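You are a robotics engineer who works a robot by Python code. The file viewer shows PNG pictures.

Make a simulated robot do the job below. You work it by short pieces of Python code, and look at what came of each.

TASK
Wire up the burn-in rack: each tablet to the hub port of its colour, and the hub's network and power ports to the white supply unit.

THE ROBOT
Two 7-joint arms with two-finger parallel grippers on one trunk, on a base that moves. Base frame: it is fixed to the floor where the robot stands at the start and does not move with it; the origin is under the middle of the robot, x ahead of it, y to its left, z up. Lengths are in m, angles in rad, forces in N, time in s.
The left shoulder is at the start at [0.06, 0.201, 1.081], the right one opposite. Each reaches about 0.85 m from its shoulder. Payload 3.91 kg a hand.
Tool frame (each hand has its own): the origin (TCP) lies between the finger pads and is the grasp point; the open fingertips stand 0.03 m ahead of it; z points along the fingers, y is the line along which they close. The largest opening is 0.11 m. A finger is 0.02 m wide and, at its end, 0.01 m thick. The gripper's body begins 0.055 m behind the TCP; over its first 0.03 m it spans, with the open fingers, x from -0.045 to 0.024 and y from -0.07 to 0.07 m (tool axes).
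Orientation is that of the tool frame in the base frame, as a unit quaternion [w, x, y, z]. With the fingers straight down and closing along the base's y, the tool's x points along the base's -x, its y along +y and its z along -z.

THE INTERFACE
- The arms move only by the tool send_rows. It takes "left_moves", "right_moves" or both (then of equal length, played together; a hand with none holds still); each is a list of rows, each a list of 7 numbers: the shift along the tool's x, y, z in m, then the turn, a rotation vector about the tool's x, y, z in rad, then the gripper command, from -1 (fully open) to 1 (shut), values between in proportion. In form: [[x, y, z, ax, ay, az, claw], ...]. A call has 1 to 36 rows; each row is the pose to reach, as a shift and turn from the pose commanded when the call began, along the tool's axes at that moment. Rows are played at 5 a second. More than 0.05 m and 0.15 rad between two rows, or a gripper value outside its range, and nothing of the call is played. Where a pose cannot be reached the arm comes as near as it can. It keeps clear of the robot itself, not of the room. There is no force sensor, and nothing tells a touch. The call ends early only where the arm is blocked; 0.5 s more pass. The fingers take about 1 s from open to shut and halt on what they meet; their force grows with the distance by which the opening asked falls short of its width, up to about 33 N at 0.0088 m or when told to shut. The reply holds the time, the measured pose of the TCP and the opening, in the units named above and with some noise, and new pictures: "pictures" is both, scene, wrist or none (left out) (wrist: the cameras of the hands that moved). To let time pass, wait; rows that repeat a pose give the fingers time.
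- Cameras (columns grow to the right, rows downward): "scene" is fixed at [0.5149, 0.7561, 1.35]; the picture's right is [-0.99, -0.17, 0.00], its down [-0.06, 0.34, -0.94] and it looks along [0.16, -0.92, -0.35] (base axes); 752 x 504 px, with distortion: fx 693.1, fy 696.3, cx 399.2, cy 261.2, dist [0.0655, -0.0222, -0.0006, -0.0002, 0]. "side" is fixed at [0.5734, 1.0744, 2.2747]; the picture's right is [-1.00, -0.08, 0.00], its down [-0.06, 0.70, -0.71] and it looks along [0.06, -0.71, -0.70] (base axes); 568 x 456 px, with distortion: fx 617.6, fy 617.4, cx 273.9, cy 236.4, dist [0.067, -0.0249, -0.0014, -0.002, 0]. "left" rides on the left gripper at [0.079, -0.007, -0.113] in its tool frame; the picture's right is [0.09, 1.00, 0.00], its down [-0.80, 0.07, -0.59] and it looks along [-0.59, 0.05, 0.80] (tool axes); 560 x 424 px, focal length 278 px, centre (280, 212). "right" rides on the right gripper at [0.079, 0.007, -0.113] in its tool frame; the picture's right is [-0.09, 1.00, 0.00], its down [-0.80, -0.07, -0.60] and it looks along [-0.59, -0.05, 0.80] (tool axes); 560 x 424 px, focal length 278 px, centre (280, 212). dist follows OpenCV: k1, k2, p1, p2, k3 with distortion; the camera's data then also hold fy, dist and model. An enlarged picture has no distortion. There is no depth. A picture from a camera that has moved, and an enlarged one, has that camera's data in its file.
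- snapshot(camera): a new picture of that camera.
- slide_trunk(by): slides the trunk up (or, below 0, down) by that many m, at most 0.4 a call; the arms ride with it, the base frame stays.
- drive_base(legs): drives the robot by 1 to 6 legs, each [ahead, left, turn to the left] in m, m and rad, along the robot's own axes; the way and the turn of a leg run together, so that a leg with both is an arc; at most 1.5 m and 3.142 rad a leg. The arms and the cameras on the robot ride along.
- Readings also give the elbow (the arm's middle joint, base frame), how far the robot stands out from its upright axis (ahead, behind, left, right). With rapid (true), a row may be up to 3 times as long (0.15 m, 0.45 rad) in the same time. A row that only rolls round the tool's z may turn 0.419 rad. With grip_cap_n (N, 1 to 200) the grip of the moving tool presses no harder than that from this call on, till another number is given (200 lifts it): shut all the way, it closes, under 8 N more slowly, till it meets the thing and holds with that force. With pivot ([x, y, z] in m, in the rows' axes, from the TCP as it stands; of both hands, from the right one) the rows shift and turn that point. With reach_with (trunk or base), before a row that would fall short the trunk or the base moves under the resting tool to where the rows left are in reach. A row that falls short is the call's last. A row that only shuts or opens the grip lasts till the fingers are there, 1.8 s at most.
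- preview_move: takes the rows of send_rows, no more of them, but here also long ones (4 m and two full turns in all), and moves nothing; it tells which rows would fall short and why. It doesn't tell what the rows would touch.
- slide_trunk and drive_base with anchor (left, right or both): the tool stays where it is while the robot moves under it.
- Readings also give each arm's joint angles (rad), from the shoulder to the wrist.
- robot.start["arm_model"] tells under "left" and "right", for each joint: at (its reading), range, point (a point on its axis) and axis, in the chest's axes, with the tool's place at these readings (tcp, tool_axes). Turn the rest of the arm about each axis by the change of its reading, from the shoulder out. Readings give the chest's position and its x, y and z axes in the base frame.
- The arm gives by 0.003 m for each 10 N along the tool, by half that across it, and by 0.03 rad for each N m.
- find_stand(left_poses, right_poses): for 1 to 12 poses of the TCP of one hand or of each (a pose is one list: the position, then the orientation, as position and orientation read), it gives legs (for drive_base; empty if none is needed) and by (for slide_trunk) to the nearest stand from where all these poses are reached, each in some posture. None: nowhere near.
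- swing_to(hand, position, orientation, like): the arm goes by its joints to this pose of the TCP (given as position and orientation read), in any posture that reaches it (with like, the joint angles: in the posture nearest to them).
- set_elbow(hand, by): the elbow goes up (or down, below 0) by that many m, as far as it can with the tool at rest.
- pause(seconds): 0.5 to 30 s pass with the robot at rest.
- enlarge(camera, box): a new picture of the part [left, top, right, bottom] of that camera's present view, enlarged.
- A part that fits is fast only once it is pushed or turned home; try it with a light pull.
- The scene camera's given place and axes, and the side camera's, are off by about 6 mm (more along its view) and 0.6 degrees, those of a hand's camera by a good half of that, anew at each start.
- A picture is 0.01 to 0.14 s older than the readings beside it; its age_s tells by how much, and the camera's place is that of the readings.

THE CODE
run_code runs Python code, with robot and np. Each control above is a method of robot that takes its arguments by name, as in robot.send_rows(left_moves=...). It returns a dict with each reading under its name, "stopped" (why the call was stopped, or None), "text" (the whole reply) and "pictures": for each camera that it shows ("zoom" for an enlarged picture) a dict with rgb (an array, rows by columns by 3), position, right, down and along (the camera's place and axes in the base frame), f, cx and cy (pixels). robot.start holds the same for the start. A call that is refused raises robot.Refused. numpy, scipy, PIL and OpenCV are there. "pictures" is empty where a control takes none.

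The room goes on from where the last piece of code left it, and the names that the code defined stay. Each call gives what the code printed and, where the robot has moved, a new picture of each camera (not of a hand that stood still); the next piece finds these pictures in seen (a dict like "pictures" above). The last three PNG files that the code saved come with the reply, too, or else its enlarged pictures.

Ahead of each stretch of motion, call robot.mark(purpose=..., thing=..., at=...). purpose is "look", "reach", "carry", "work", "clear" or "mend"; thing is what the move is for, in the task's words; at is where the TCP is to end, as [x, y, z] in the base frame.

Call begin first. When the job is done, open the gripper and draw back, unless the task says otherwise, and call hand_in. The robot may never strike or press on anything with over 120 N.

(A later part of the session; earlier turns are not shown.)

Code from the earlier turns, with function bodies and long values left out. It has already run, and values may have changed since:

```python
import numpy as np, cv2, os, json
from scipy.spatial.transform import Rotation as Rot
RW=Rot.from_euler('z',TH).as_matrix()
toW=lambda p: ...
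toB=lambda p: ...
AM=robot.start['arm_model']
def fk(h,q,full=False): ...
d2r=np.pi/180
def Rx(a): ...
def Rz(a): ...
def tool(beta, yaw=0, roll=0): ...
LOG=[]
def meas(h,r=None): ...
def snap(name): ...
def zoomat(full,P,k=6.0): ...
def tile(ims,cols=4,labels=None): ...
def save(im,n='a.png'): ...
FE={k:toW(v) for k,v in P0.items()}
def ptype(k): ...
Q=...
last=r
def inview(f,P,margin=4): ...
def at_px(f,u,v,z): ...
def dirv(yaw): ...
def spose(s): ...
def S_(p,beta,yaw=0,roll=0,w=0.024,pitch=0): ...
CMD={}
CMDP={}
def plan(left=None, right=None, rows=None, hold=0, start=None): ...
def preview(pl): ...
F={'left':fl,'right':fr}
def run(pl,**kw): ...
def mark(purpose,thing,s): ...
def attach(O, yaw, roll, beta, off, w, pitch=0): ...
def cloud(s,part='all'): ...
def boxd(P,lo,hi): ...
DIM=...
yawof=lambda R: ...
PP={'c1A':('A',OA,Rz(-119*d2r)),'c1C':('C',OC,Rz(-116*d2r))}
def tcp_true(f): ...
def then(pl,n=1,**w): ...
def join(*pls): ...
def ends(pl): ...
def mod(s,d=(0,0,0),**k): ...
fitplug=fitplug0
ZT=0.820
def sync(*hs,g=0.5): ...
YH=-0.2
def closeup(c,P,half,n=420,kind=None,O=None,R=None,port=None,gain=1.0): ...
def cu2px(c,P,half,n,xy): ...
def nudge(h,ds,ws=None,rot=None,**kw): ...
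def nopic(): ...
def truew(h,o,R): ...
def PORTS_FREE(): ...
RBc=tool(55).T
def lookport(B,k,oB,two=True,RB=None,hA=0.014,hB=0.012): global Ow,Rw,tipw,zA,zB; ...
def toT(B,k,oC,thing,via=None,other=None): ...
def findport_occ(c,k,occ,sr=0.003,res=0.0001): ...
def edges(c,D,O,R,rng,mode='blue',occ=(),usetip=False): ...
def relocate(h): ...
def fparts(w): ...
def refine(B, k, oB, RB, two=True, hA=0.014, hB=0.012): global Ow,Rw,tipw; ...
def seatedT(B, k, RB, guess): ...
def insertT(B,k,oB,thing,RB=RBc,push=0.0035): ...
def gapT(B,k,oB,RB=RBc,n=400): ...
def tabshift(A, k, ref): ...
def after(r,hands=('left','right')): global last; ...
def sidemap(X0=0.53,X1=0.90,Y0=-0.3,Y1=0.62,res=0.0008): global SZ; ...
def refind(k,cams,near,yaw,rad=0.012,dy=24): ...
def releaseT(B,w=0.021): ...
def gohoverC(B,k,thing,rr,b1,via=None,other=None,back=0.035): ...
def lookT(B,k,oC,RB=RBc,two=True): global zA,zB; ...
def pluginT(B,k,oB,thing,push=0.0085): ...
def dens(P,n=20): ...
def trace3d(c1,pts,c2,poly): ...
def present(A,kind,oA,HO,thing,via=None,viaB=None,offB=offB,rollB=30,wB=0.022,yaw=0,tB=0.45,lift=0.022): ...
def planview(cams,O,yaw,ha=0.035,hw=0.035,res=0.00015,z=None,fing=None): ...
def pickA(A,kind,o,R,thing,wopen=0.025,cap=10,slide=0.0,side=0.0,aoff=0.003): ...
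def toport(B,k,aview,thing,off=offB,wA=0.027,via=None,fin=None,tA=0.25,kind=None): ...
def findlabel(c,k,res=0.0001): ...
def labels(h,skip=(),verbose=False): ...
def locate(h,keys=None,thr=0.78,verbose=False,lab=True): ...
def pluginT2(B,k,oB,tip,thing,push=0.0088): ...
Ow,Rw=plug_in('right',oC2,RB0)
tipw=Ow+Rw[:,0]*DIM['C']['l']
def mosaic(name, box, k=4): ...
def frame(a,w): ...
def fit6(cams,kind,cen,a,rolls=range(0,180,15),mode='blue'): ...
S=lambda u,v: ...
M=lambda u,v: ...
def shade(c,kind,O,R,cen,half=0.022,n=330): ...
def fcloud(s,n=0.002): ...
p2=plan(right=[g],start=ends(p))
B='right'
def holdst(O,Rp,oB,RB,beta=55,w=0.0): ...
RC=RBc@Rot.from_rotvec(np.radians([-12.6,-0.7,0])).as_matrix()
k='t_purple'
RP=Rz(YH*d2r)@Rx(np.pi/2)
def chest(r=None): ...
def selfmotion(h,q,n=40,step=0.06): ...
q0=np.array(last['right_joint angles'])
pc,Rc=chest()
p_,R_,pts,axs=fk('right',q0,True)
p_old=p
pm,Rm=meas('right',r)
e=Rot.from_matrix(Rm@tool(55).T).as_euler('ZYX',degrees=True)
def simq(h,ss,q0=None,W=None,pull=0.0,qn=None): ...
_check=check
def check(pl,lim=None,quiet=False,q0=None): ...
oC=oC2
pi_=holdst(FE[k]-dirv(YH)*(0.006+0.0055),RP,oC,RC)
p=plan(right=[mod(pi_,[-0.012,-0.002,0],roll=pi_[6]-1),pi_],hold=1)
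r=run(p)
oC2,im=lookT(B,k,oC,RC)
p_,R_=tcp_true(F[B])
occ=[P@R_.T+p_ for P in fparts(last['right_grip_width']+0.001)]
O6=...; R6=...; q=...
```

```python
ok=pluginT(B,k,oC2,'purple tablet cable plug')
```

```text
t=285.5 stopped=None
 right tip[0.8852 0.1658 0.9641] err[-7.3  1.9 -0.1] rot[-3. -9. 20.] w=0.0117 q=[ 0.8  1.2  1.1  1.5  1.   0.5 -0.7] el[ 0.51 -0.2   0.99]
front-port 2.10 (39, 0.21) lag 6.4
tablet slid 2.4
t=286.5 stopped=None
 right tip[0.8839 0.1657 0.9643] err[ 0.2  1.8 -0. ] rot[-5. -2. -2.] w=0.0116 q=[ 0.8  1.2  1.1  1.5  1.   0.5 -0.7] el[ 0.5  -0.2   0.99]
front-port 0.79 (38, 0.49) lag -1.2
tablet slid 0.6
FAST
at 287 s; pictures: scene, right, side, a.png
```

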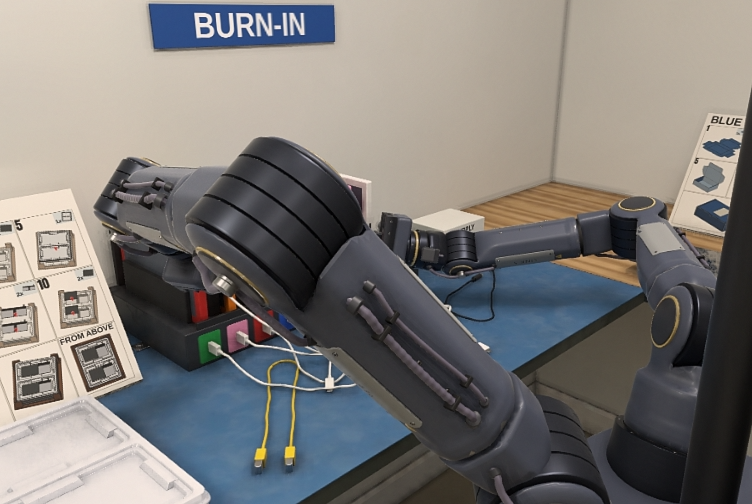

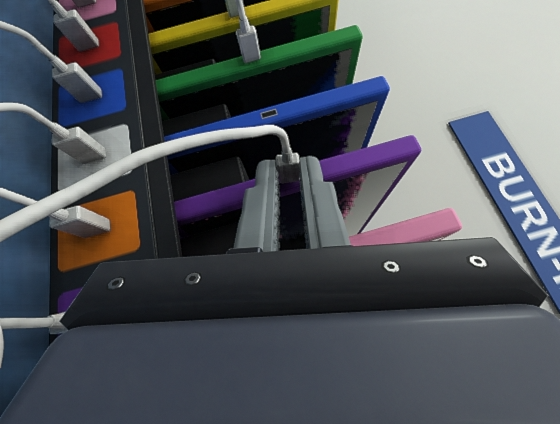

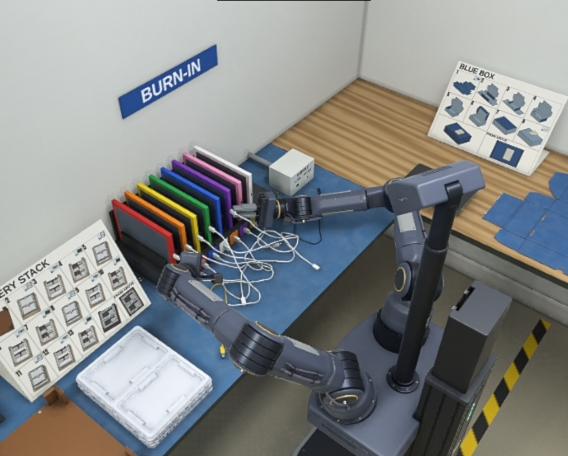

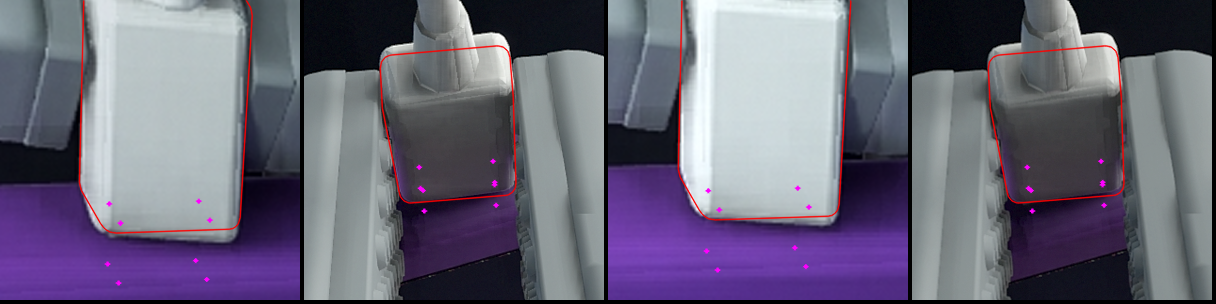

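```python
za=zoomat(F['left'],FE[k],6); zb=zoomat(F['right'],FE[k],6)
locate('right',PORTS_FREE())
p_,R_=tcp_true(F[B]); occ=[P@R_.T+p_ for P in fparts(last['right_grip_width']+0.001)]
for rr in (0,4,8):
    O6,R6,q=fitplug([za],'C',FE[k]+[0.0006,0,0],RP@Rx(rr*d2r),free=(0,1,3,5),mode='rgb',rngs=(.0015,.0008,.0004),occ=occ,prior=np.array([.002,.001,.001,.2,.1,.1]))
    print(q,np.round((O6-FE[k])*1e3,2),np.degrees(Rot.from_matrix(R6@RP.T).as_rotvec()))
zg=zoomat(F['left'],FE['t_green'],6)
save(tile([closeup(za,FE[k]-[0.005,0,0],0.022,500),shade(za,'C',O6,R6,FE[k]-[0.005,0,0],0.022,500),closeup(zg,FE['t_green']-[0.005,0,0],0.022,500),closeup(zb,FE[k]-[0.005,0,0],0.016,500,gain=1.8)],4))
```

```text
locate right 5 ports; corr [ 1.26 -0.44  0.3   1.52  1.03  0.63] sd [0.25 0.21 0.23] res 2.8
(40, 0.17) [ 1.07 -0.   -0.22] [ 8.4997 -0.0909  0.0002]
(40, 0.18) [ 1.05  0.01 -0.21] [ 8.3684 -0.1412  0.0054]
(40, 0.17) [ 1.04  0.03 -0.21] [8.6246 0.0411 0.0058]
at 287 s; pictures: none, as the robot has not moved
```

```python
save(tile([closeup(za,FE[k]-[0.005,0,0],0.022,500),shade(za,'C',O6,R6,FE[k]-[0.005,0,0],0.022,500),closeup(zg,FE['t_green']-[0.005,0,0],0.022,500),closeup(zb,FE[k]-[0.005,0,0],0.016,500,gain=1.8)],2),'c.png')
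```

```text
at 287 s; pictures: c.png
```

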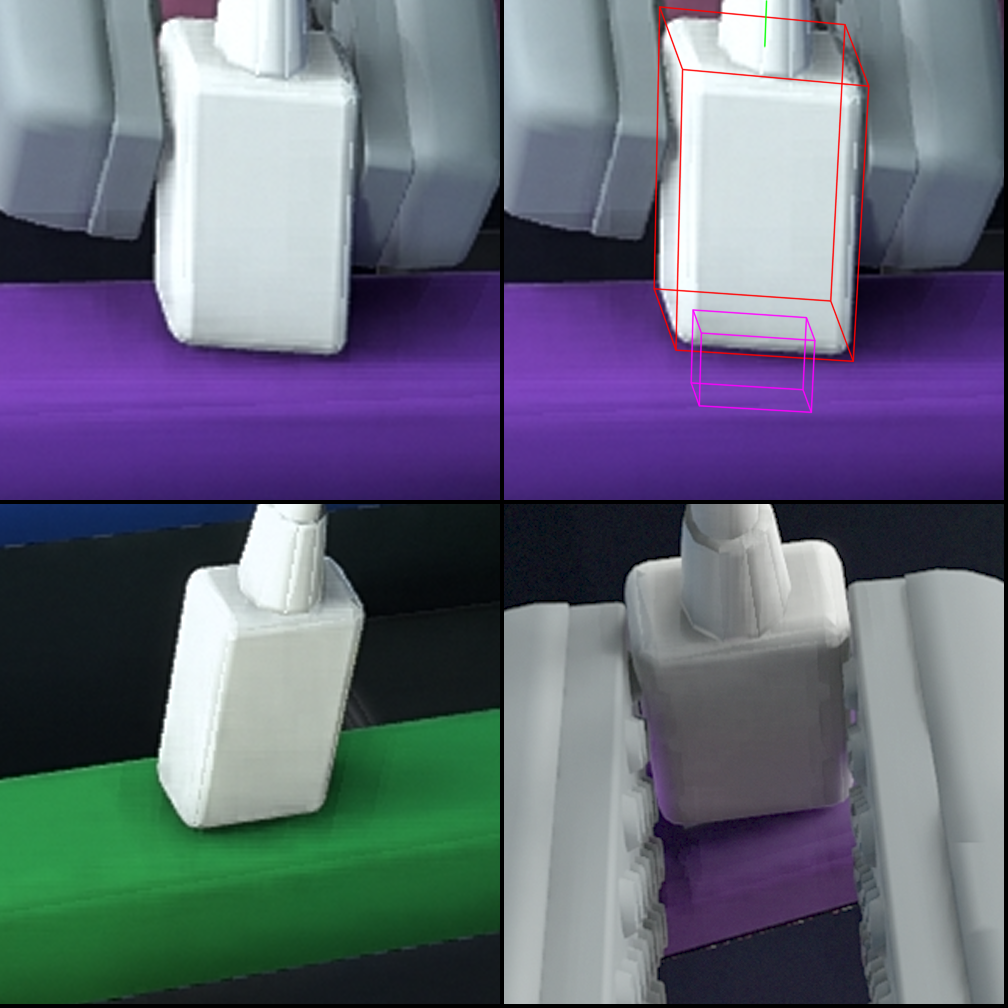

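```python
rr,b1=releaseT(B,0.021)
mark('clear','purple tablet cable plug',b1); r=run({B:np.array(rr)})
za=zoomat(F['left'],FE[k],6)
p_,R_=tcp_true(F[B]); occ=[P@R_.T+p_ for P in fparts(last['right_grip_width']+0.001)]
O6,R6,q=fitplug([za],'C',FE[k]+[0.0006,0,0],RP@Rx(4*d2r),free=(0,1,3,5),mode='rgb',rngs=(.0015,.0008,.0004),occ=occ,prior=np.array([.002,.001,.001,.2,.1,.1]))
print(q,np.round((O6-FE[k])*1e3,2),np.degrees(Rot.from_matrix(R6@RP.T).as_rotvec()),tabshift('left',k,zA))
save(closeup(za,FE[k]-[0.005,0,0],0.022,500),'c.png'); save(sidemap(),'a.png')
```

```text
t=287.4 stopped=None
 right tip[0.884  0.1657 0.9646] err[-0.8  1.8  0.3] rot[-3. -1. -3.] w=0.0205 q=[ 0.8  1.2  1.1  1.5  1.   0.5 -0.7] el[ 0.5  -0.2   0.99]
(79, 0.15) [ 1.65  0.03 -0.55] [ 7.9177  0.0275 -0.0036] 0.0015000000000000013
at 287 s; pictures: scene, right, side, c.png, a.png
```

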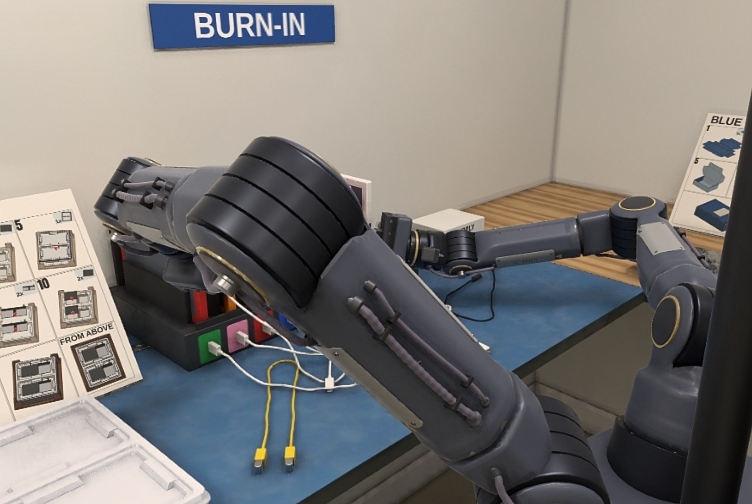

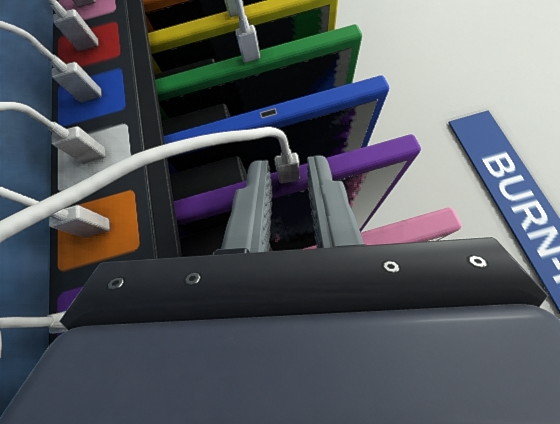

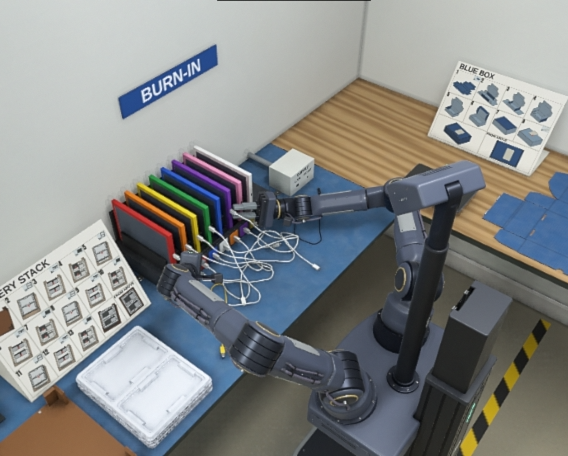

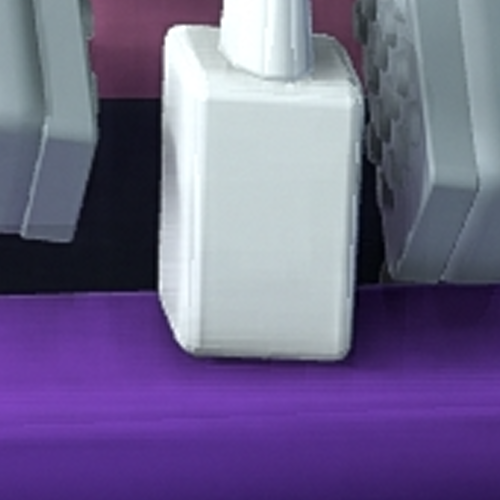

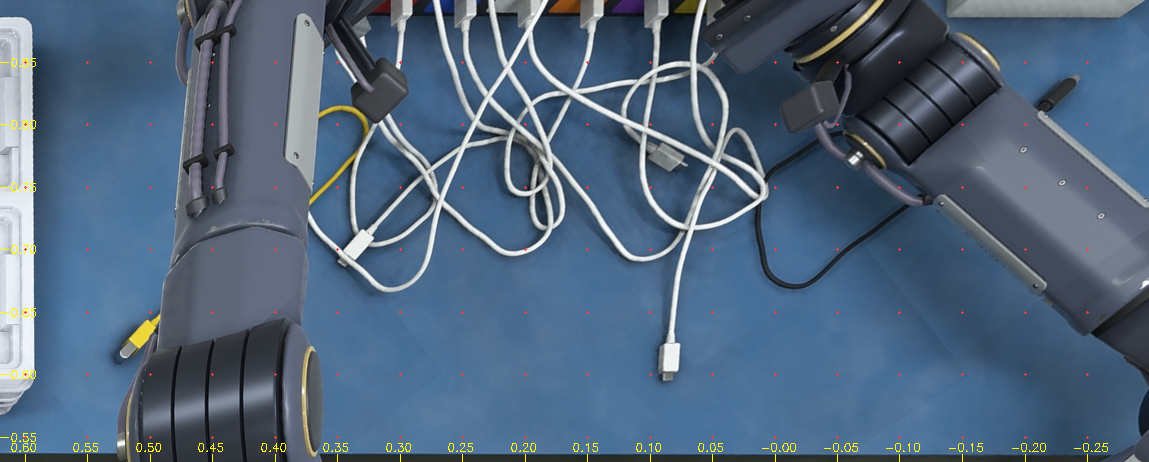

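```python
ims=[]
for kk in ('t_green','t_yellow','t_red','h_red','h_green','h_white','h_orange'):
    zz=zoomat(F['left'],FE[kk],6); bs=None
    for rr_ in (-6,0,6):
        a,b,q=fitplug([zz],ptype(kk),FE[kk]+[0.001,0,0],RP@Rx(rr_*d2r),free=(0,1,3,4,5),mode='rgb',rngs=(.002,.001,.0005),prior=np.array([.003,.002,.001,.3,.1,.1]))
        if bs is None or q[0]/(q[1]+.3)>bs[2][0]/(bs[2][1]+.3): bs=(a,b,q)
    a,b,q=bs; print(kk,q,np.round((a-FE[kk])*1e3,2),np.round(np.degrees(Rot.from_matrix(b@RP.T).as_rotvec()),1)); ims.append(shade(zz,ptype(kk),a,b,FE[kk]-[0.008,0,0],0.022,300))
save(tile(ims,4),'a.png')
c6=np.array([0.775,0.088,0.828])
zs=zoomat(snap('side'),c6,6); zc=zoomat(snap('scene'),c6,6)
print([inview(F[h],c6,5) for h in F])
save(tile([closeup(zs,c6,0.07,600),closeup(zc,c6,0.07,600)],2),'b.png')
```

```text
t_green (76, 0.2) [ 0.41 -0.01 -0.11] [ 0.2 -0.8  0.5]
t_yellow (73, 0.23) [ 2.09 -0.   -0.92] [-1.  -1.   1.4]
t_red (68, 0.26) [ 3.22  0.17 -1.74] [ 0.1 -0.9  0.8]
h_red (77, 0.12) [ 0.45  0.   -0.41] [ 1.3 -0.3  0.5]
h_green (70, 0.12) [ 0.54  0.02 -0.09] [ 1.3 -0.4  0.4]
h_white (64, 0.22) [ 0.33  0.   -0.27] [-0.8  0.1  1.2]
h_orange (63, 0.18) [ 0.44  0.   -0.23] [-0.8 -2.   0.8]
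[np.False_, False]
at 287 s; pictures: a.png, b.png
```

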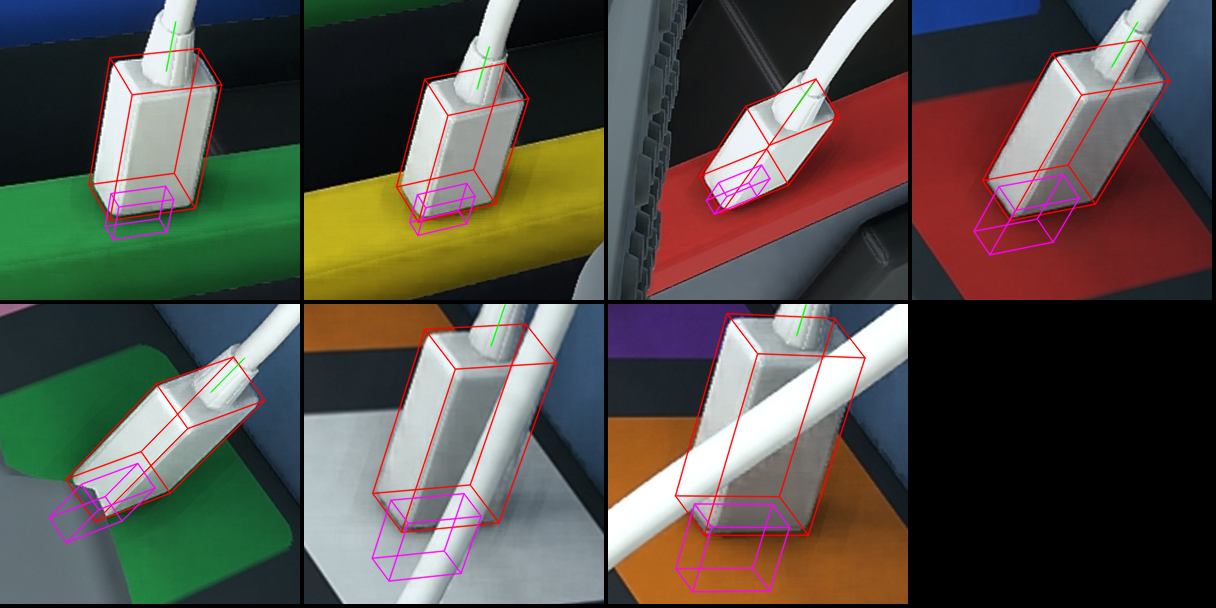

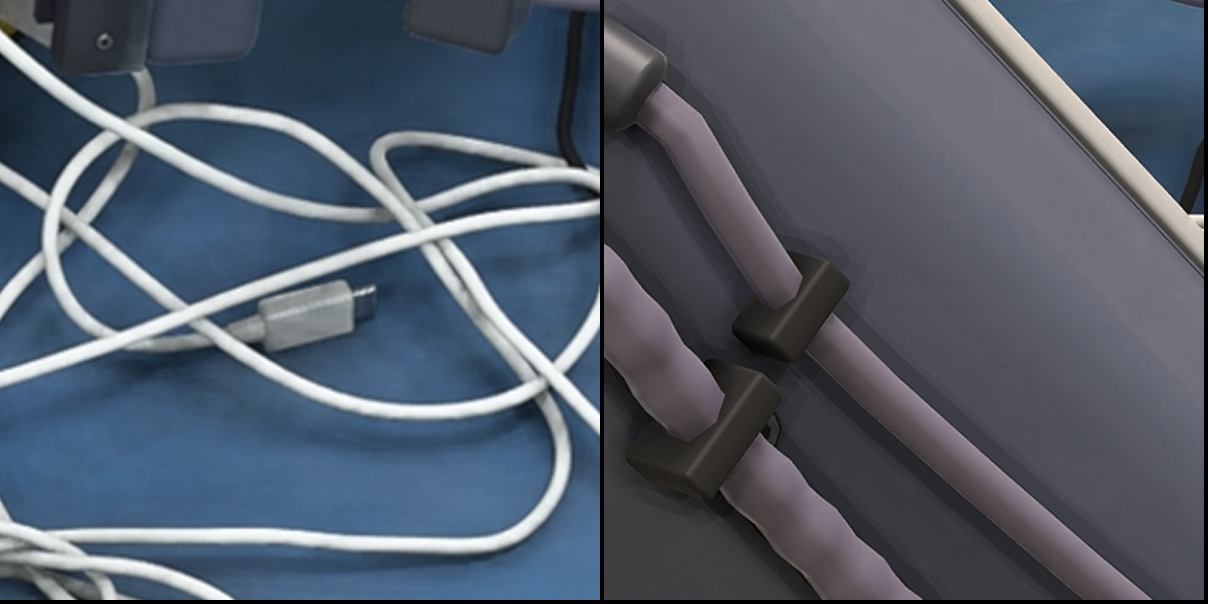

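```python
locate('right',PORTS_FREE()); sync(B,g=0.9)
Oh=FE[k]+[0.0014,0,0]; oC3=np.array([-0.0070,0,0.0358])
p_,R_=tcp_true(F[B]); print('plug in tool now',R_.T@(Oh-p_))
g1=holdst(Oh,RP@Rx(7.5*d2r),oC3,RBc,w=0.021); g2=holdst(Oh,RP@Rx(-0.5*d2r),oC3,RBc,w=0.0)
p=then(plan(right=[g1],rows=2,hold=1),right=0.0); p=join(p,plan(right=[g2],start=ends(p),rows=3,hold=1)); check(p)
mark('mend','purple tablet cable plug',g2); r=run(p,grip_cap_n=30)
def fitseat(A,B,k,rolls=(-4,0,4,8)):
    za=zoomat(F[A],FE[k],6); p_,R_=tcp_true(F[B]); occ=[P@R_.T+p_ for P in fparts(last[B+'_grip_width']+0.001)]; bs=None
    for r_ in rolls:
        a,b,q=fitplug([za],ptype(k),FE[k]+[0.001,0,0],RP@Rx(r_*d2r),free=(0,1,3,5),mode='rgb',rngs=(.0015,.0008,.0004),occ=occ,prior=np.array([.002,.001,.001,.2,.1,.1]))
        if bs is None or q[0]/(q[1]+.3)>bs[2][0]/(bs[2][1]+.3): bs=(a,b,q)
    a,b,q=bs; print(q,'front',np.round((a-FE[k])*1e3,2),'rot',np.round(np.degrees(Rot.from_matrix(b@RP.T).as_rotvec()),1),'tablet %.1f'%(tabshift(A,k,zA)*1e3))
    return closeup(za,FE[k]-[0.005,0,0],0.022,400)
save(fitseat('left',B,k),'c.png')
```

```text
locate right 5 ports; corr [ 1.23 -0.71  0.18  1.5   1.06  0.54] sd [0.25 0.21 0.23] res 2.9
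plug in tool now [-0.0074 -0.0002  0.0358]
rows 8 clear: {'rb-tabs': (27.1, 0), 'rf-tabs': (0.1, 1)}
  right elbow low 1.00 end [ 0.74  1.03  1.01  1.52  0.91  0.45 -0.65  0.5  -0.19  1.05] margin 0.88 (j2)
t=290.1 stopped=None
 right tip[0.8848 0.164  0.9649] err[-0.7 -0.9  0.2] rot[ 3. -4.  1.] w=0.0112 q=[ 0.7  1.   1.   1.5  0.9  0.5 -0.6] el[ 0.5  -0.19  1.05]
(46, 0.22) front [ 1.51 -0.   -0.57] rot [-1.5 -0.7 -0. ] tablet 1.3
at 290 s; pictures: scene, right, side, c.png
```

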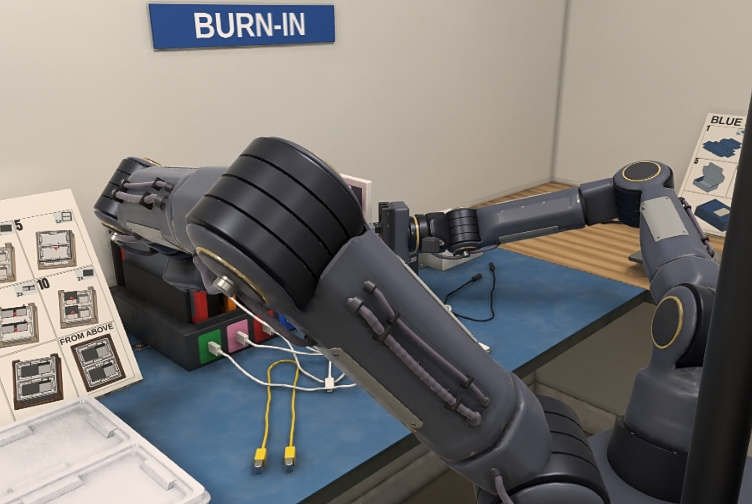

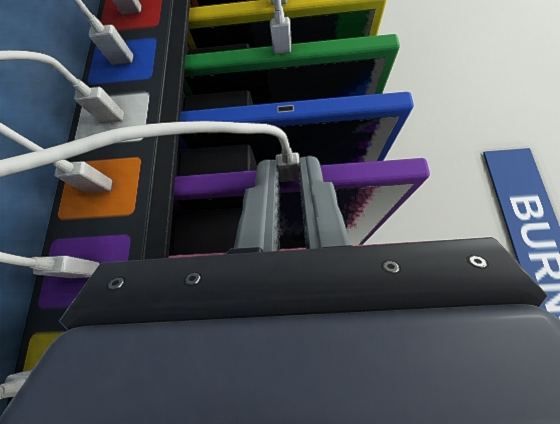

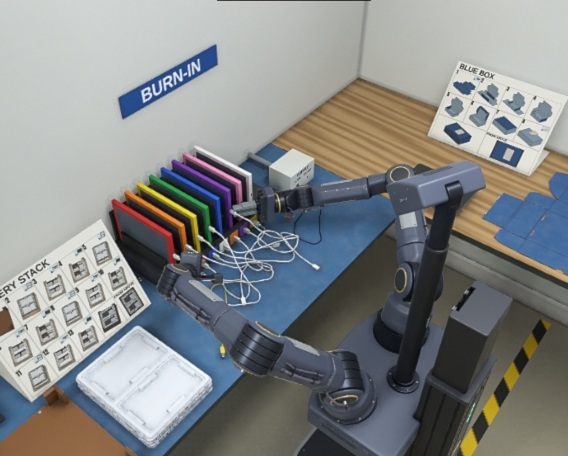

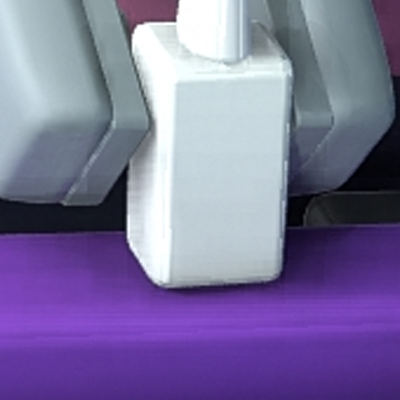

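```python
ax=dirv(YH); mark('work','purple tablet cable plug',CMD[B])
nudge(B,[ax*0.0025,ax*0.005,ax*0.007,ax*0.007]); i1=fitseat('left',B,k)
nudge(B,[-ax*0.005,-ax*0.0095,-ax*0.0095]); i2=fitseat('left',B,k); save(tile([i1,i2],2),'c.png')
```

```text
t=290.9 stopped=None
 right tip[0.8845 0.1637 0.9649] err[-8.  -1.2  0.2] rot[ 4. -4. 17.] w=0.0112 q=[ 0.7  1.   1.   1.5  0.9  0.5 -0.6] el[ 0.5  -0.19  1.05]
(12, 0.11) front [ 1.06 -0.01 -0.19] rot [-4.  -0.2 -0. ] tablet 2.8
t=291.6 stopped=None
 right tip[0.8848 0.1655 0.964 ] err[ 1.8  0.6 -0.7] rot[ 2. -2. -2.] w=0.0111 q=[ 0.7  1.   1.   1.5  0.9  0.4 -0.7] el[ 0.5  -0.2   1.05]
(38, 0.22) front [ 0.84 -0.01 -0.2 ] rot [-3.4 -1.9  0.1] tablet 0.5
at 292 s; pictures: scene, side, c.png
```

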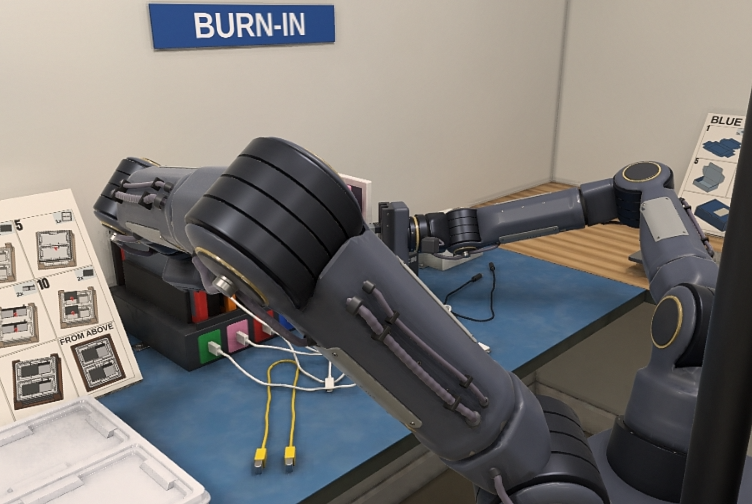

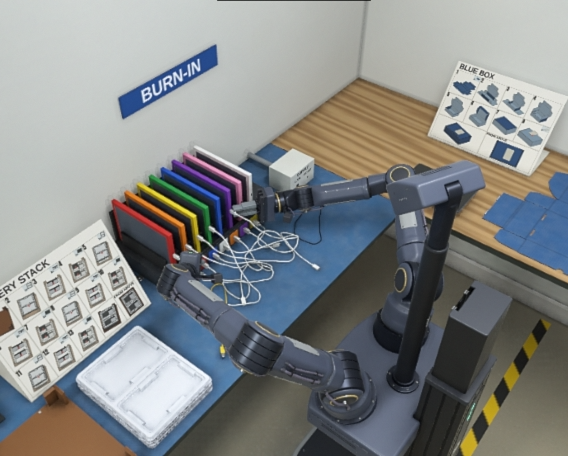

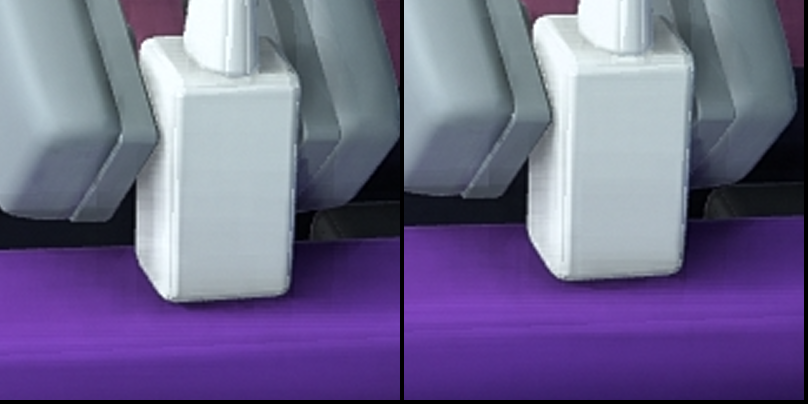

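```python
print(PP['c6C'][1],Rot.from_matrix(PP['c6C'][2]).as_euler('ZYX',degrees=True))
zs=zoomat(snap('side'),c6,6)
cen=at_px(zs,*cu2px(zs,c6,0.07,600,(305,313)),ZT+0.0075); print(cen)
ims=[]; R0=frame(dirv(-118),np.cross([0,0,1],dirv(-118)))
for r_ in range(0,180,20):
    Rr=Rz(-118*d2r)@Rx(r_*d2r); Oo=cen+Rr[:,0]*0.0108
    a,b,q=fitplug([zs],'C',Oo,Rr,free=range(6),rngs=(.002,.001,.0005),mode='blue',prior=np.array([.002,.002,.002,.3,.15,.3]))
    print(r_,q,a,np.round(Rot.from_matrix(b).as_euler('ZYX',degrees=True))); ims.append(shade(zs,'C',a,b,cen,0.022,300))
save(tile([closeup(zs,cen,0.022,300)]+ims,5),'a.png')
m=mosaic('side',[170,180,330,320],6); save(m['rgb'],'b.png')
```

```text
[0.7685 0.0786 0.8273] [-121.7833    4.7971   59.232 ]
[0.7715 0.0903 0.8275]
0 (24, 0.18) [0.7663 0.081  0.8264] [-121.   -0.   -1.]
20 (27, 0.18) [0.7658 0.081  0.8271] [-119.    1.   48.]
40 (27, 0.16) [0.7656 0.0809 0.8268] [-120.    2.   42.]
60 (27, 0.18) [0.7657 0.0808 0.8267] [-119.    2.   46.]
80 (25, 0.2) [0.7659 0.0809 0.8267] [-119.    2.   86.]
100 (24, 0.18) [0.7655 0.0812 0.8271] [-119.    2.   89.]
120 (14, 0.15) [0.767  0.0806 0.8278] [-119.    1.  117.]
140 (0, 9) [0.7665 0.0807 0.8275] [-118.    0.  140.]
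160 (19, 0.18) [0.7665 0.0813 0.827 ] [-119.   -0.  173.]
at 292 s; pictures: a.png, b.png
```

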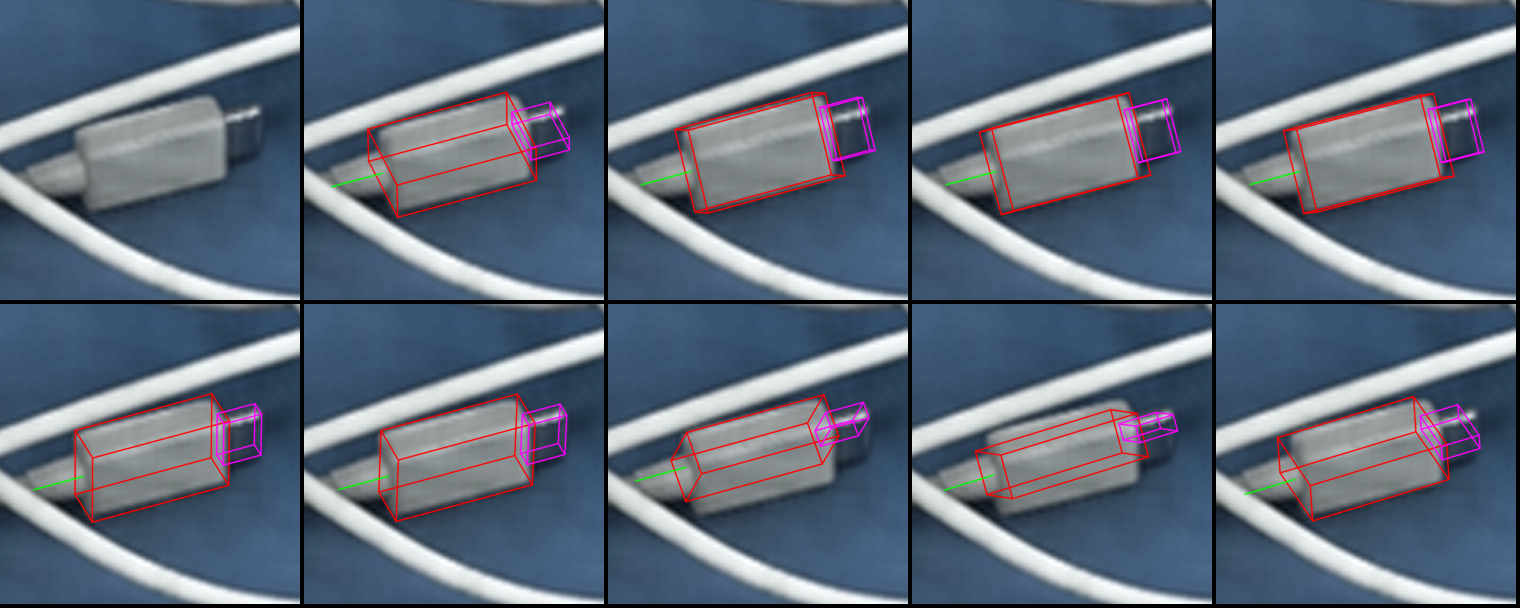

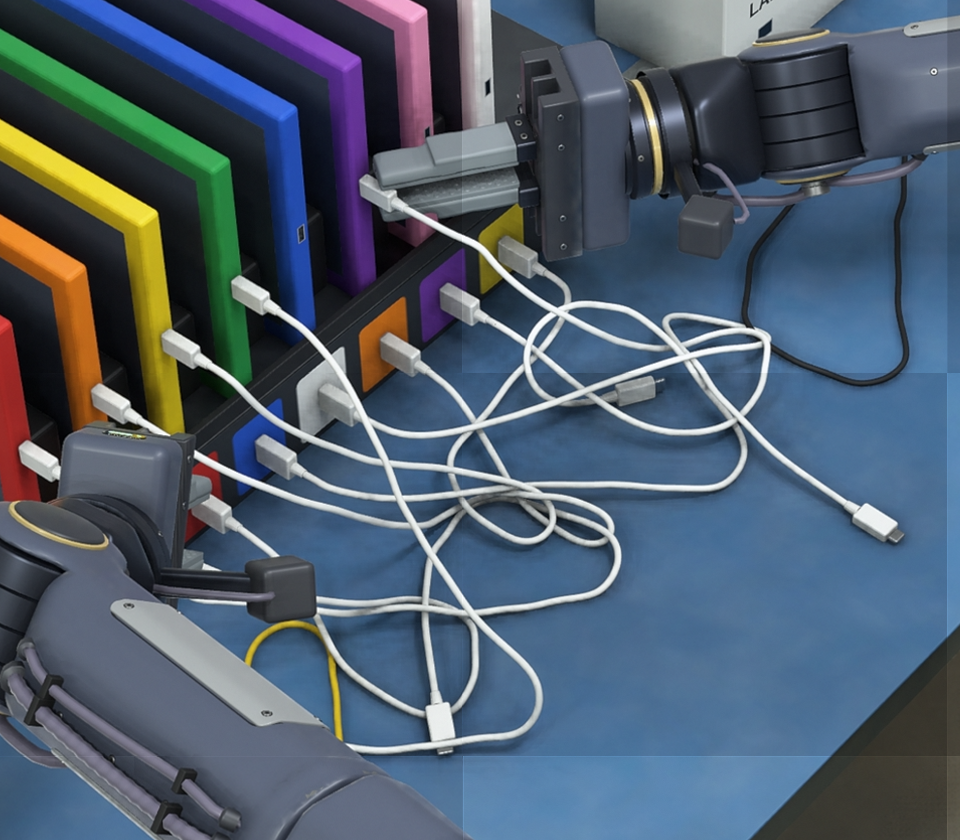

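```python
DIM['Cu']=dict(DIM['C'],W=DIM['C']['T'],T=DIM['C']['W'],w=DIM['C']['t'],t=DIM['C']['w'])
O6c=np.array([0.7657,0.081,0.8263]); R6c=Rz(-119*d2r); zs6=zs
rr,b1=releaseT(B,0.021); p0={B:np.array(rr)}
off6=np.array([-0.0125,0,-0.0025])
g=attach(O6c,-119,8,72,off6,0.014); hv=mod(g,[-0.004,0.006,0.07])
v1=S_([0.825,0.105,0.995],62,-22,60,0.018); v2=S_([0.785,0.095,0.975],70,-80,22,0.014)
p=plan(right=[b1,v1,v2,hv],start=ends(p0),hold=1); check(p); print(preview(join(p0,p))['text'][:300])
p2=plan(right=[g],start=ends(p)); check(p2,q0={'right':simq('right',p['right'])[-1,:7]})
Q=simq('right',p['right']); print(np.round(Q[::3],2))
```

```text
rows 27 clear: {'rf-tabs': (10.6, 0)}
  right elbow low 1.05 end [-0.83  0.99 -0.99  1.22  0.09  1.35  2.17  0.48  0.18  1.2 ] margin 0.66 (j6)
every row is in reach
rows 4 clear: {'rf-table': (-1.6, 3)}
Traceback (most recent call last):
  File "code131", line 8, in <module>
    p2=plan(right=[g],start=ends(p)); check(p2,q0={'right':simq('right',p['right'])[-1,:7]})
                                      ~~~~~^^^^^^^^^^^^^^^^^^^^^^^^^^^^^^^^^^^^^^^^^^^^^^^^^
  File "code122", line 3, in check
    _check(pl,lim,quiet)
    ~~~~~~^^^^^^^^^^^^^^
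  File "code34", line 18, in check
    assert not bad,bad
           ^^^^^^^
AssertionError: {'rf-table': (np.float64(-0.0016017095104550183), 3)}
at 292 s; pictures: scene, side
```

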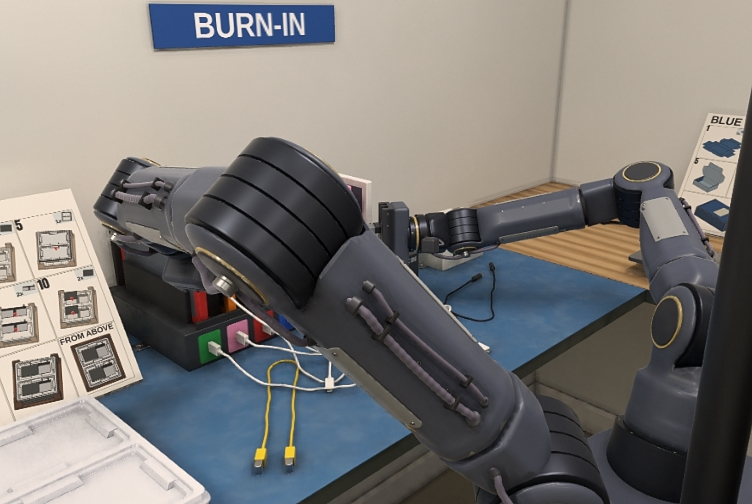

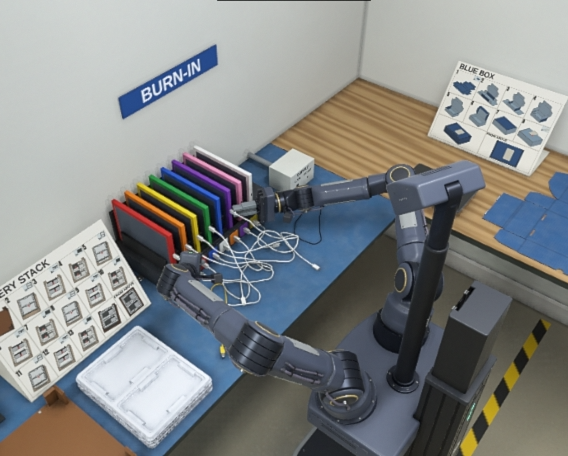

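```python
side_before=m
mark('reach','blue tablet cable plug',hv); r=run(join(p0,p))
locate('right',PORTS_FREE())
zr=zoomat(F['right'],c6,2.5)
O2,R2,q=fitplug([zr,zs6],'Cu',O6c,R6c,free=range(6),rngs=(.002,.001,.0005),prior=np.array([.004,.004,.004,.3,.3,.3])); print(O2,Rot.from_matrix(R2).as_euler('ZYX',degrees=True),q)
save(tile([closeup(zr,c6,0.06,700),closeup(zs6,c6,0.06,700)],2),'a.png')
save(tile([shade(c,'Cu',O2,R2,c6,0.03,500) for c in (zr,zs6)],2),'b.png')
```

```text
t=298.0 stopped=None
 right tip[0.7674 0.0974 0.8946] err[-0.6 -0.3  0.7] rot[-2.  6. -2.] w=0.0142 q=[-0.8  0.9 -0.9  1.2  0.   1.4  2.2] el[0.47 0.16 1.2 ]
locate right 1 ports; corr [ 0.88  0.86 -0.37  0.22 -0.13  0.22] sd [0.38 0.63 0.68] res 0.2
[0.7657 0.0804 0.8264] [-122.7703   -1.4059   -4.9547] (51, 0.13)
at 298 s; pictures: scene, right, side, a.png, b.png
```

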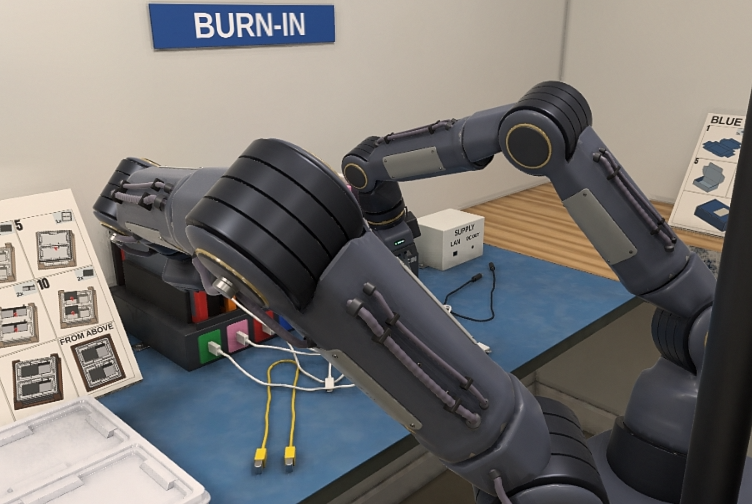

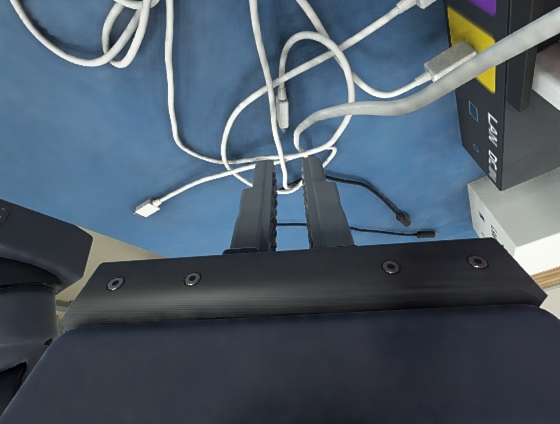

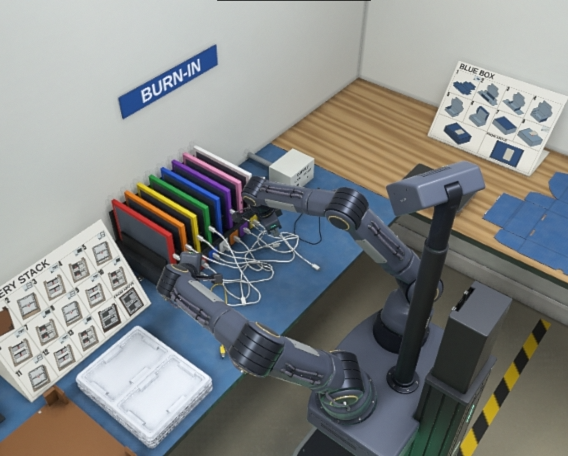

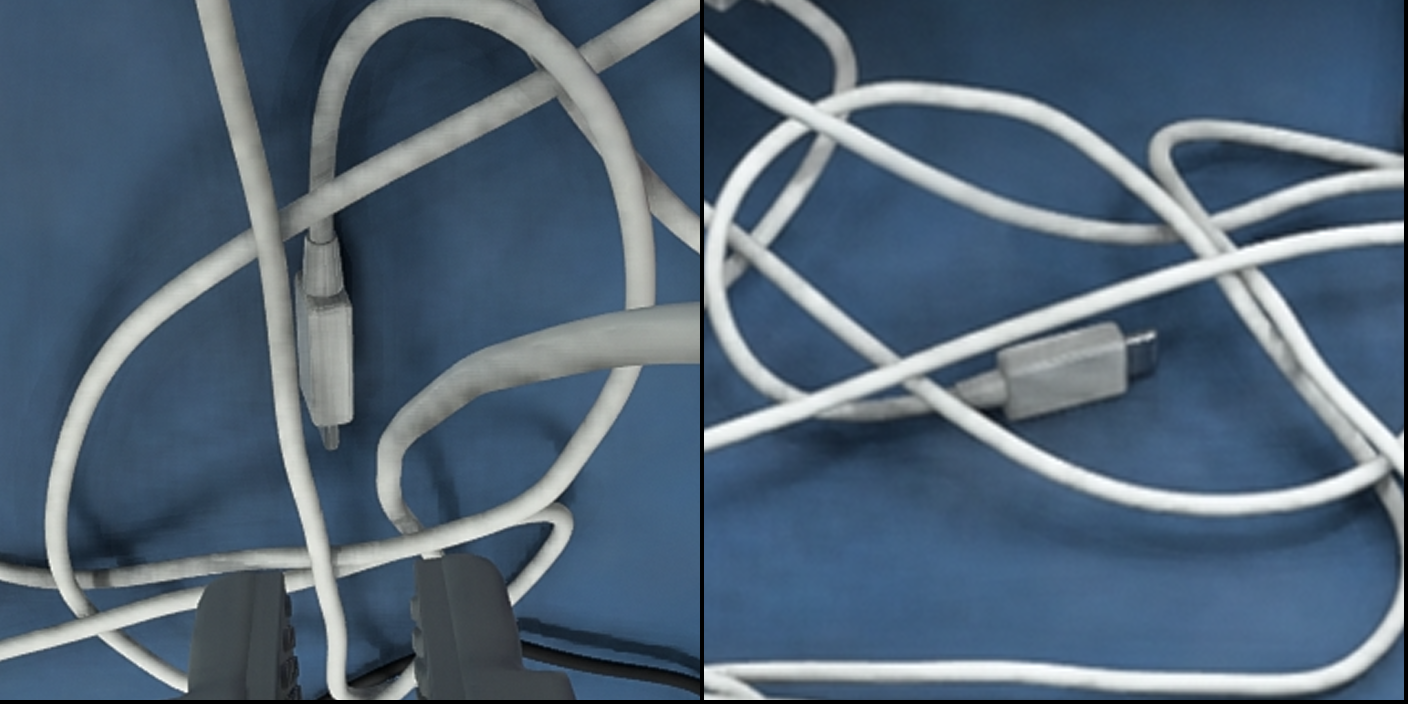

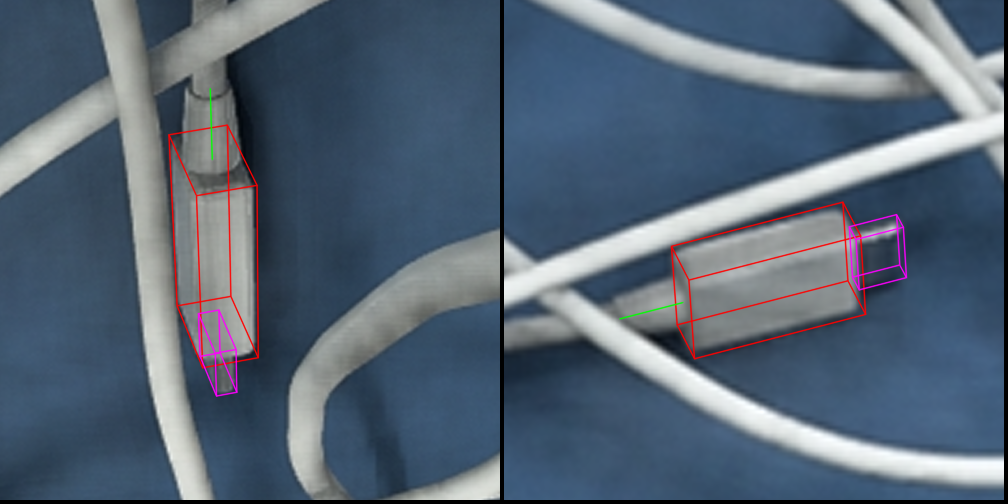

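```python
a_=lambda pts:[cu2px(zr,c6,0.06,700,p) for p in pts]; b_=lambda pts:[cu2px(zs6,c6,0.06,700,(p[0]-704,p[1])) for p in pts]
Rh=Rz(yawof(R2)*d2r); loc=lambda T:np.c_[np.round((T[:,:3]-np.r_[O2[:2],ZT])@Rh*1e3,1),np.round(T[:,3],2)]
TA=trace3d(zr,a_([(210,10),(240,140),(265,230),(278,310),(285,390),(295,460),(316,540)]),zs6,b_([(706,438),(800,405),(900,368),(1000,335),(1100,302),(1200,268),(1300,243),(1400,232)])); print('A\n',loc(TA))
TC=trace3d(zr,a_([(560,80),(440,138),(325,200),(220,260),(130,330),(80,410)]),zs6,b_([(706,215),(800,290),(900,372),(1000,440),(1100,485),(1200,505),(1300,498),(1380,467)])); print('C\n',loc(TC))
TB=trace3d(zr,a_([(690,335),(560,350),(480,372),(420,410),(390,460),(400,515)]),zs6,b_([(706,45),(800,112),(900,165),(1000,208),(1100,230),(1170,232)])); print('B\n',loc(TB))
TD=trace3d(zr,a_([(322,150),(350,50),(440,10),(560,55),(630,190),(635,350),(560,490),(450,535)]),zs6,b_([(900,412),(800,405),(730,350),(715,270),(750,170),(820,108),(920,90),(1030,108),(1120,160),(1220,250),(1300,355)])); print('D\n',loc(TD))
print('hand tip',np.round((CMD[B][:3]-np.r_[O2[:2],ZT])@Rh*1e3,1))
zs=zoomat(snap('side'),np.array([0.82,0.12,0.9]),5); save(tile([zs['rgb'],zoomat(F['left'],np.array([0.85,0.16,0.96]),2.5)['rgb']],2),'a.png')
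```

```text
A
 [[-71.   -15.4   28.3    0.12]
 [-56.   -13.1   28.     0.12]
 [-44.4  -10.8   27.7    0.18]
 [-32.6   -9.6   27.7    0.03]
 [-20.9   -9.5   29.1    0.11]
 [ -8.2   -8.4   29.3    0.13]
 [  9.    -5.6   28.6    0.07]]
C
 [[-53.4   30.5   15.9    0.02]
 [-52.1   12.5   25.     0.02]
 [-45.3   -2.2   24.1    0.02]
 [-39.4  -16.7   25.3    0.01]
 [-27.9  -30.1   21.1    0.05]
 [-11.6  -39.8   15.3    0.04]]
B
 [[ 42.5   95.   -62.9    2.26]
 [ -3.3   40.7    3.5    0.02]
 [-42.7    9.9   60.4    0.  ]
 [-46.5    0.4   70.9    0.  ]
 [-17.5    3.2   43.3    0.02]
 [  9.5    9.2   24.6    0.01]]
D
 [[-42.9    0.2    6.6    0.02]
 [-72.3   -2.5   44.7    0.02]
 [-56.4   18.    -0.6    0.01]
 [-63.1   25.2   30.6    0.04]
 [-52.5   31.8   42.4    0.15]
 [-32.    35.3   45.4    0.08]
 [ -6.8   29.3   41.3    0.51]
 [  7.3   15.5   33.3    0.01]]
hand tip [-15.9  -7.4  73.8]
at 298 s; pictures: a.png
```

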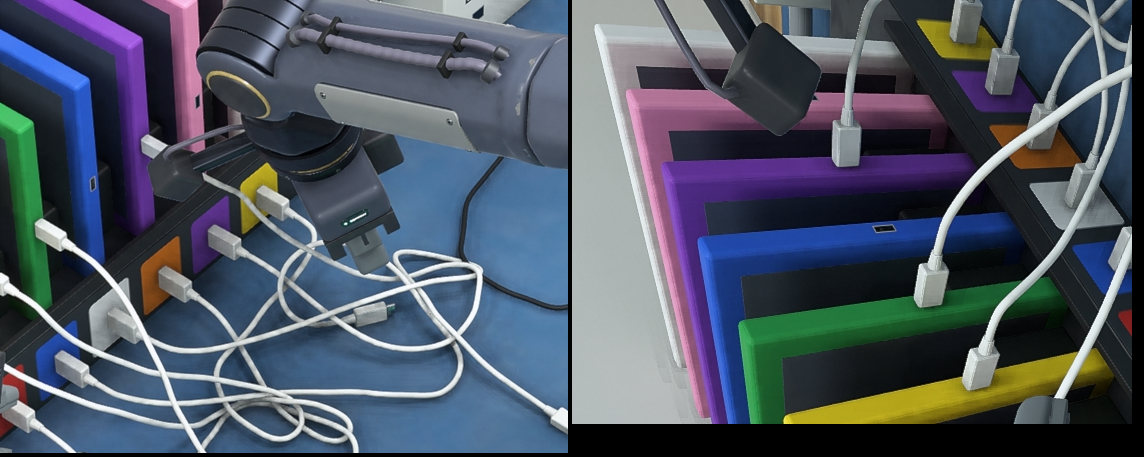

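```python
O2r,R2r,q=fitplug([zr],'Cu',O2,R2,free=(0,1,5),rngs=(.001,.0005)); print(O2r,yawof(R2r),q)
o,Rr=truew(B,O2r,R2r); sync(B,g=0.9); Rh=Rz(yawof(Rr)*d2r); base=np.r_[o[:2],ZT]
yw=yawof(Rr)+5
def L(a,l,h,w,roll=4): return S_(base+Rh@np.array([a,l,h])*1e-3,72,yw,roll,w*1e-3)
wp=[L(-24,-13,56,2,7),L(-26,-12,38,2,6),L(-23,5,35,2,5),L(-17,6,21,5),L(-14,1,17.5,15),L(-13,0,6.2,15)]
p=plan(right=wp,rows=14,hold=1); check(p)
for s in p['right']: print(np.round((s[:3]-base)@Rh*1e3,1),round(s[7]*1e3,1))
pp=FE['t_purple']; print('camera to purple plug',min(boxd(cloud(s,'body'),pp+[-0.031,-0.0035,-0.0065],pp+[0,0.0035,0.0065]) for s in p['right']))
```

```text
[0.7657 0.0804 0.8264] -122.77729439141345 (33, 0.07)
rows 15 clear: {'rf-table': (1.9, 13)}
  right elbow low 1.18 end [-0.7   1.03 -0.83  1.24  0.05  1.25  2.18  0.51  0.16  1.18] margin 0.67 (j6)
[-18.2  -8.8  71.2] 10.9
[-21.6 -11.3  64.2] 5.2
[-24.  -13.   56.1] 2.0
[-25.1 -12.9  44.7] 2.0
[-26.1 -11.1  37.5] 2.0
[-24.8   0.6  36.1] 2.0
[-21.3   5.9  32.4] 2.3
[-17.6   6.4  22.8] 4.2
[-15.8   4.1  19.4] 8.9
[-14.1   1.1  17.7] 14.9
[-13.7   0.5  14.8] 15.0
[-13.3   0.2  10.9] 15.0
[-13.1   0.    7.6] 15.0
[-13.    0.    6.2] 15.0
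[-13.    0.    6.2] 15.0
camera to purple plug 0.02897644267098555
at 298 s; pictures: none, as the robot has not moved
```

```python
wp=[(1/17,L(-18,-9,71,2,7.7)),(4/17,L(-24,-13,54,2,7)),(6/17,L(-26,-12,38,2,6)),(8/17,L(-23,5,35,2,5)),(10/17,L(-17,6,22,11)),(11/17,L(-15.5,4,19.5,15)),(13/17,L(-14,0.7,17,15)),(1.0,L(-13,0,6.2,15))]
p=plan(right=wp,rows=17,hold=1); check(p); g=p['right'][-1]
mark('reach','blue tablet cable plug',g); r=run(p,grip_cap_n=25)
z=zoomat(F[B],c6,3); save(tile([z['rgb'],closeup(zoomat(snap('side'),c6,6),c6,0.06,424)],2),'a.png')
```

```text
rows 18 clear: {'rf-table': (1.9, 16)}
  right elbow low 1.18 end [-0.7   1.03 -0.83  1.24  0.05  1.25  2.18  0.51  0.16  1.18] margin 0.67 (j6)
t=301.6 stopped=None
 right tip[0.7715 0.0898 0.8256] err[-1.2 -1.5 -0.6] rot[-1. -9.  2.] w=0.0149 q=[-0.7  1.  -0.8  1.3  0.   1.2  2.2] el[0.5  0.16 1.18]
at 302 s; pictures: scene, right, side, a.png
```

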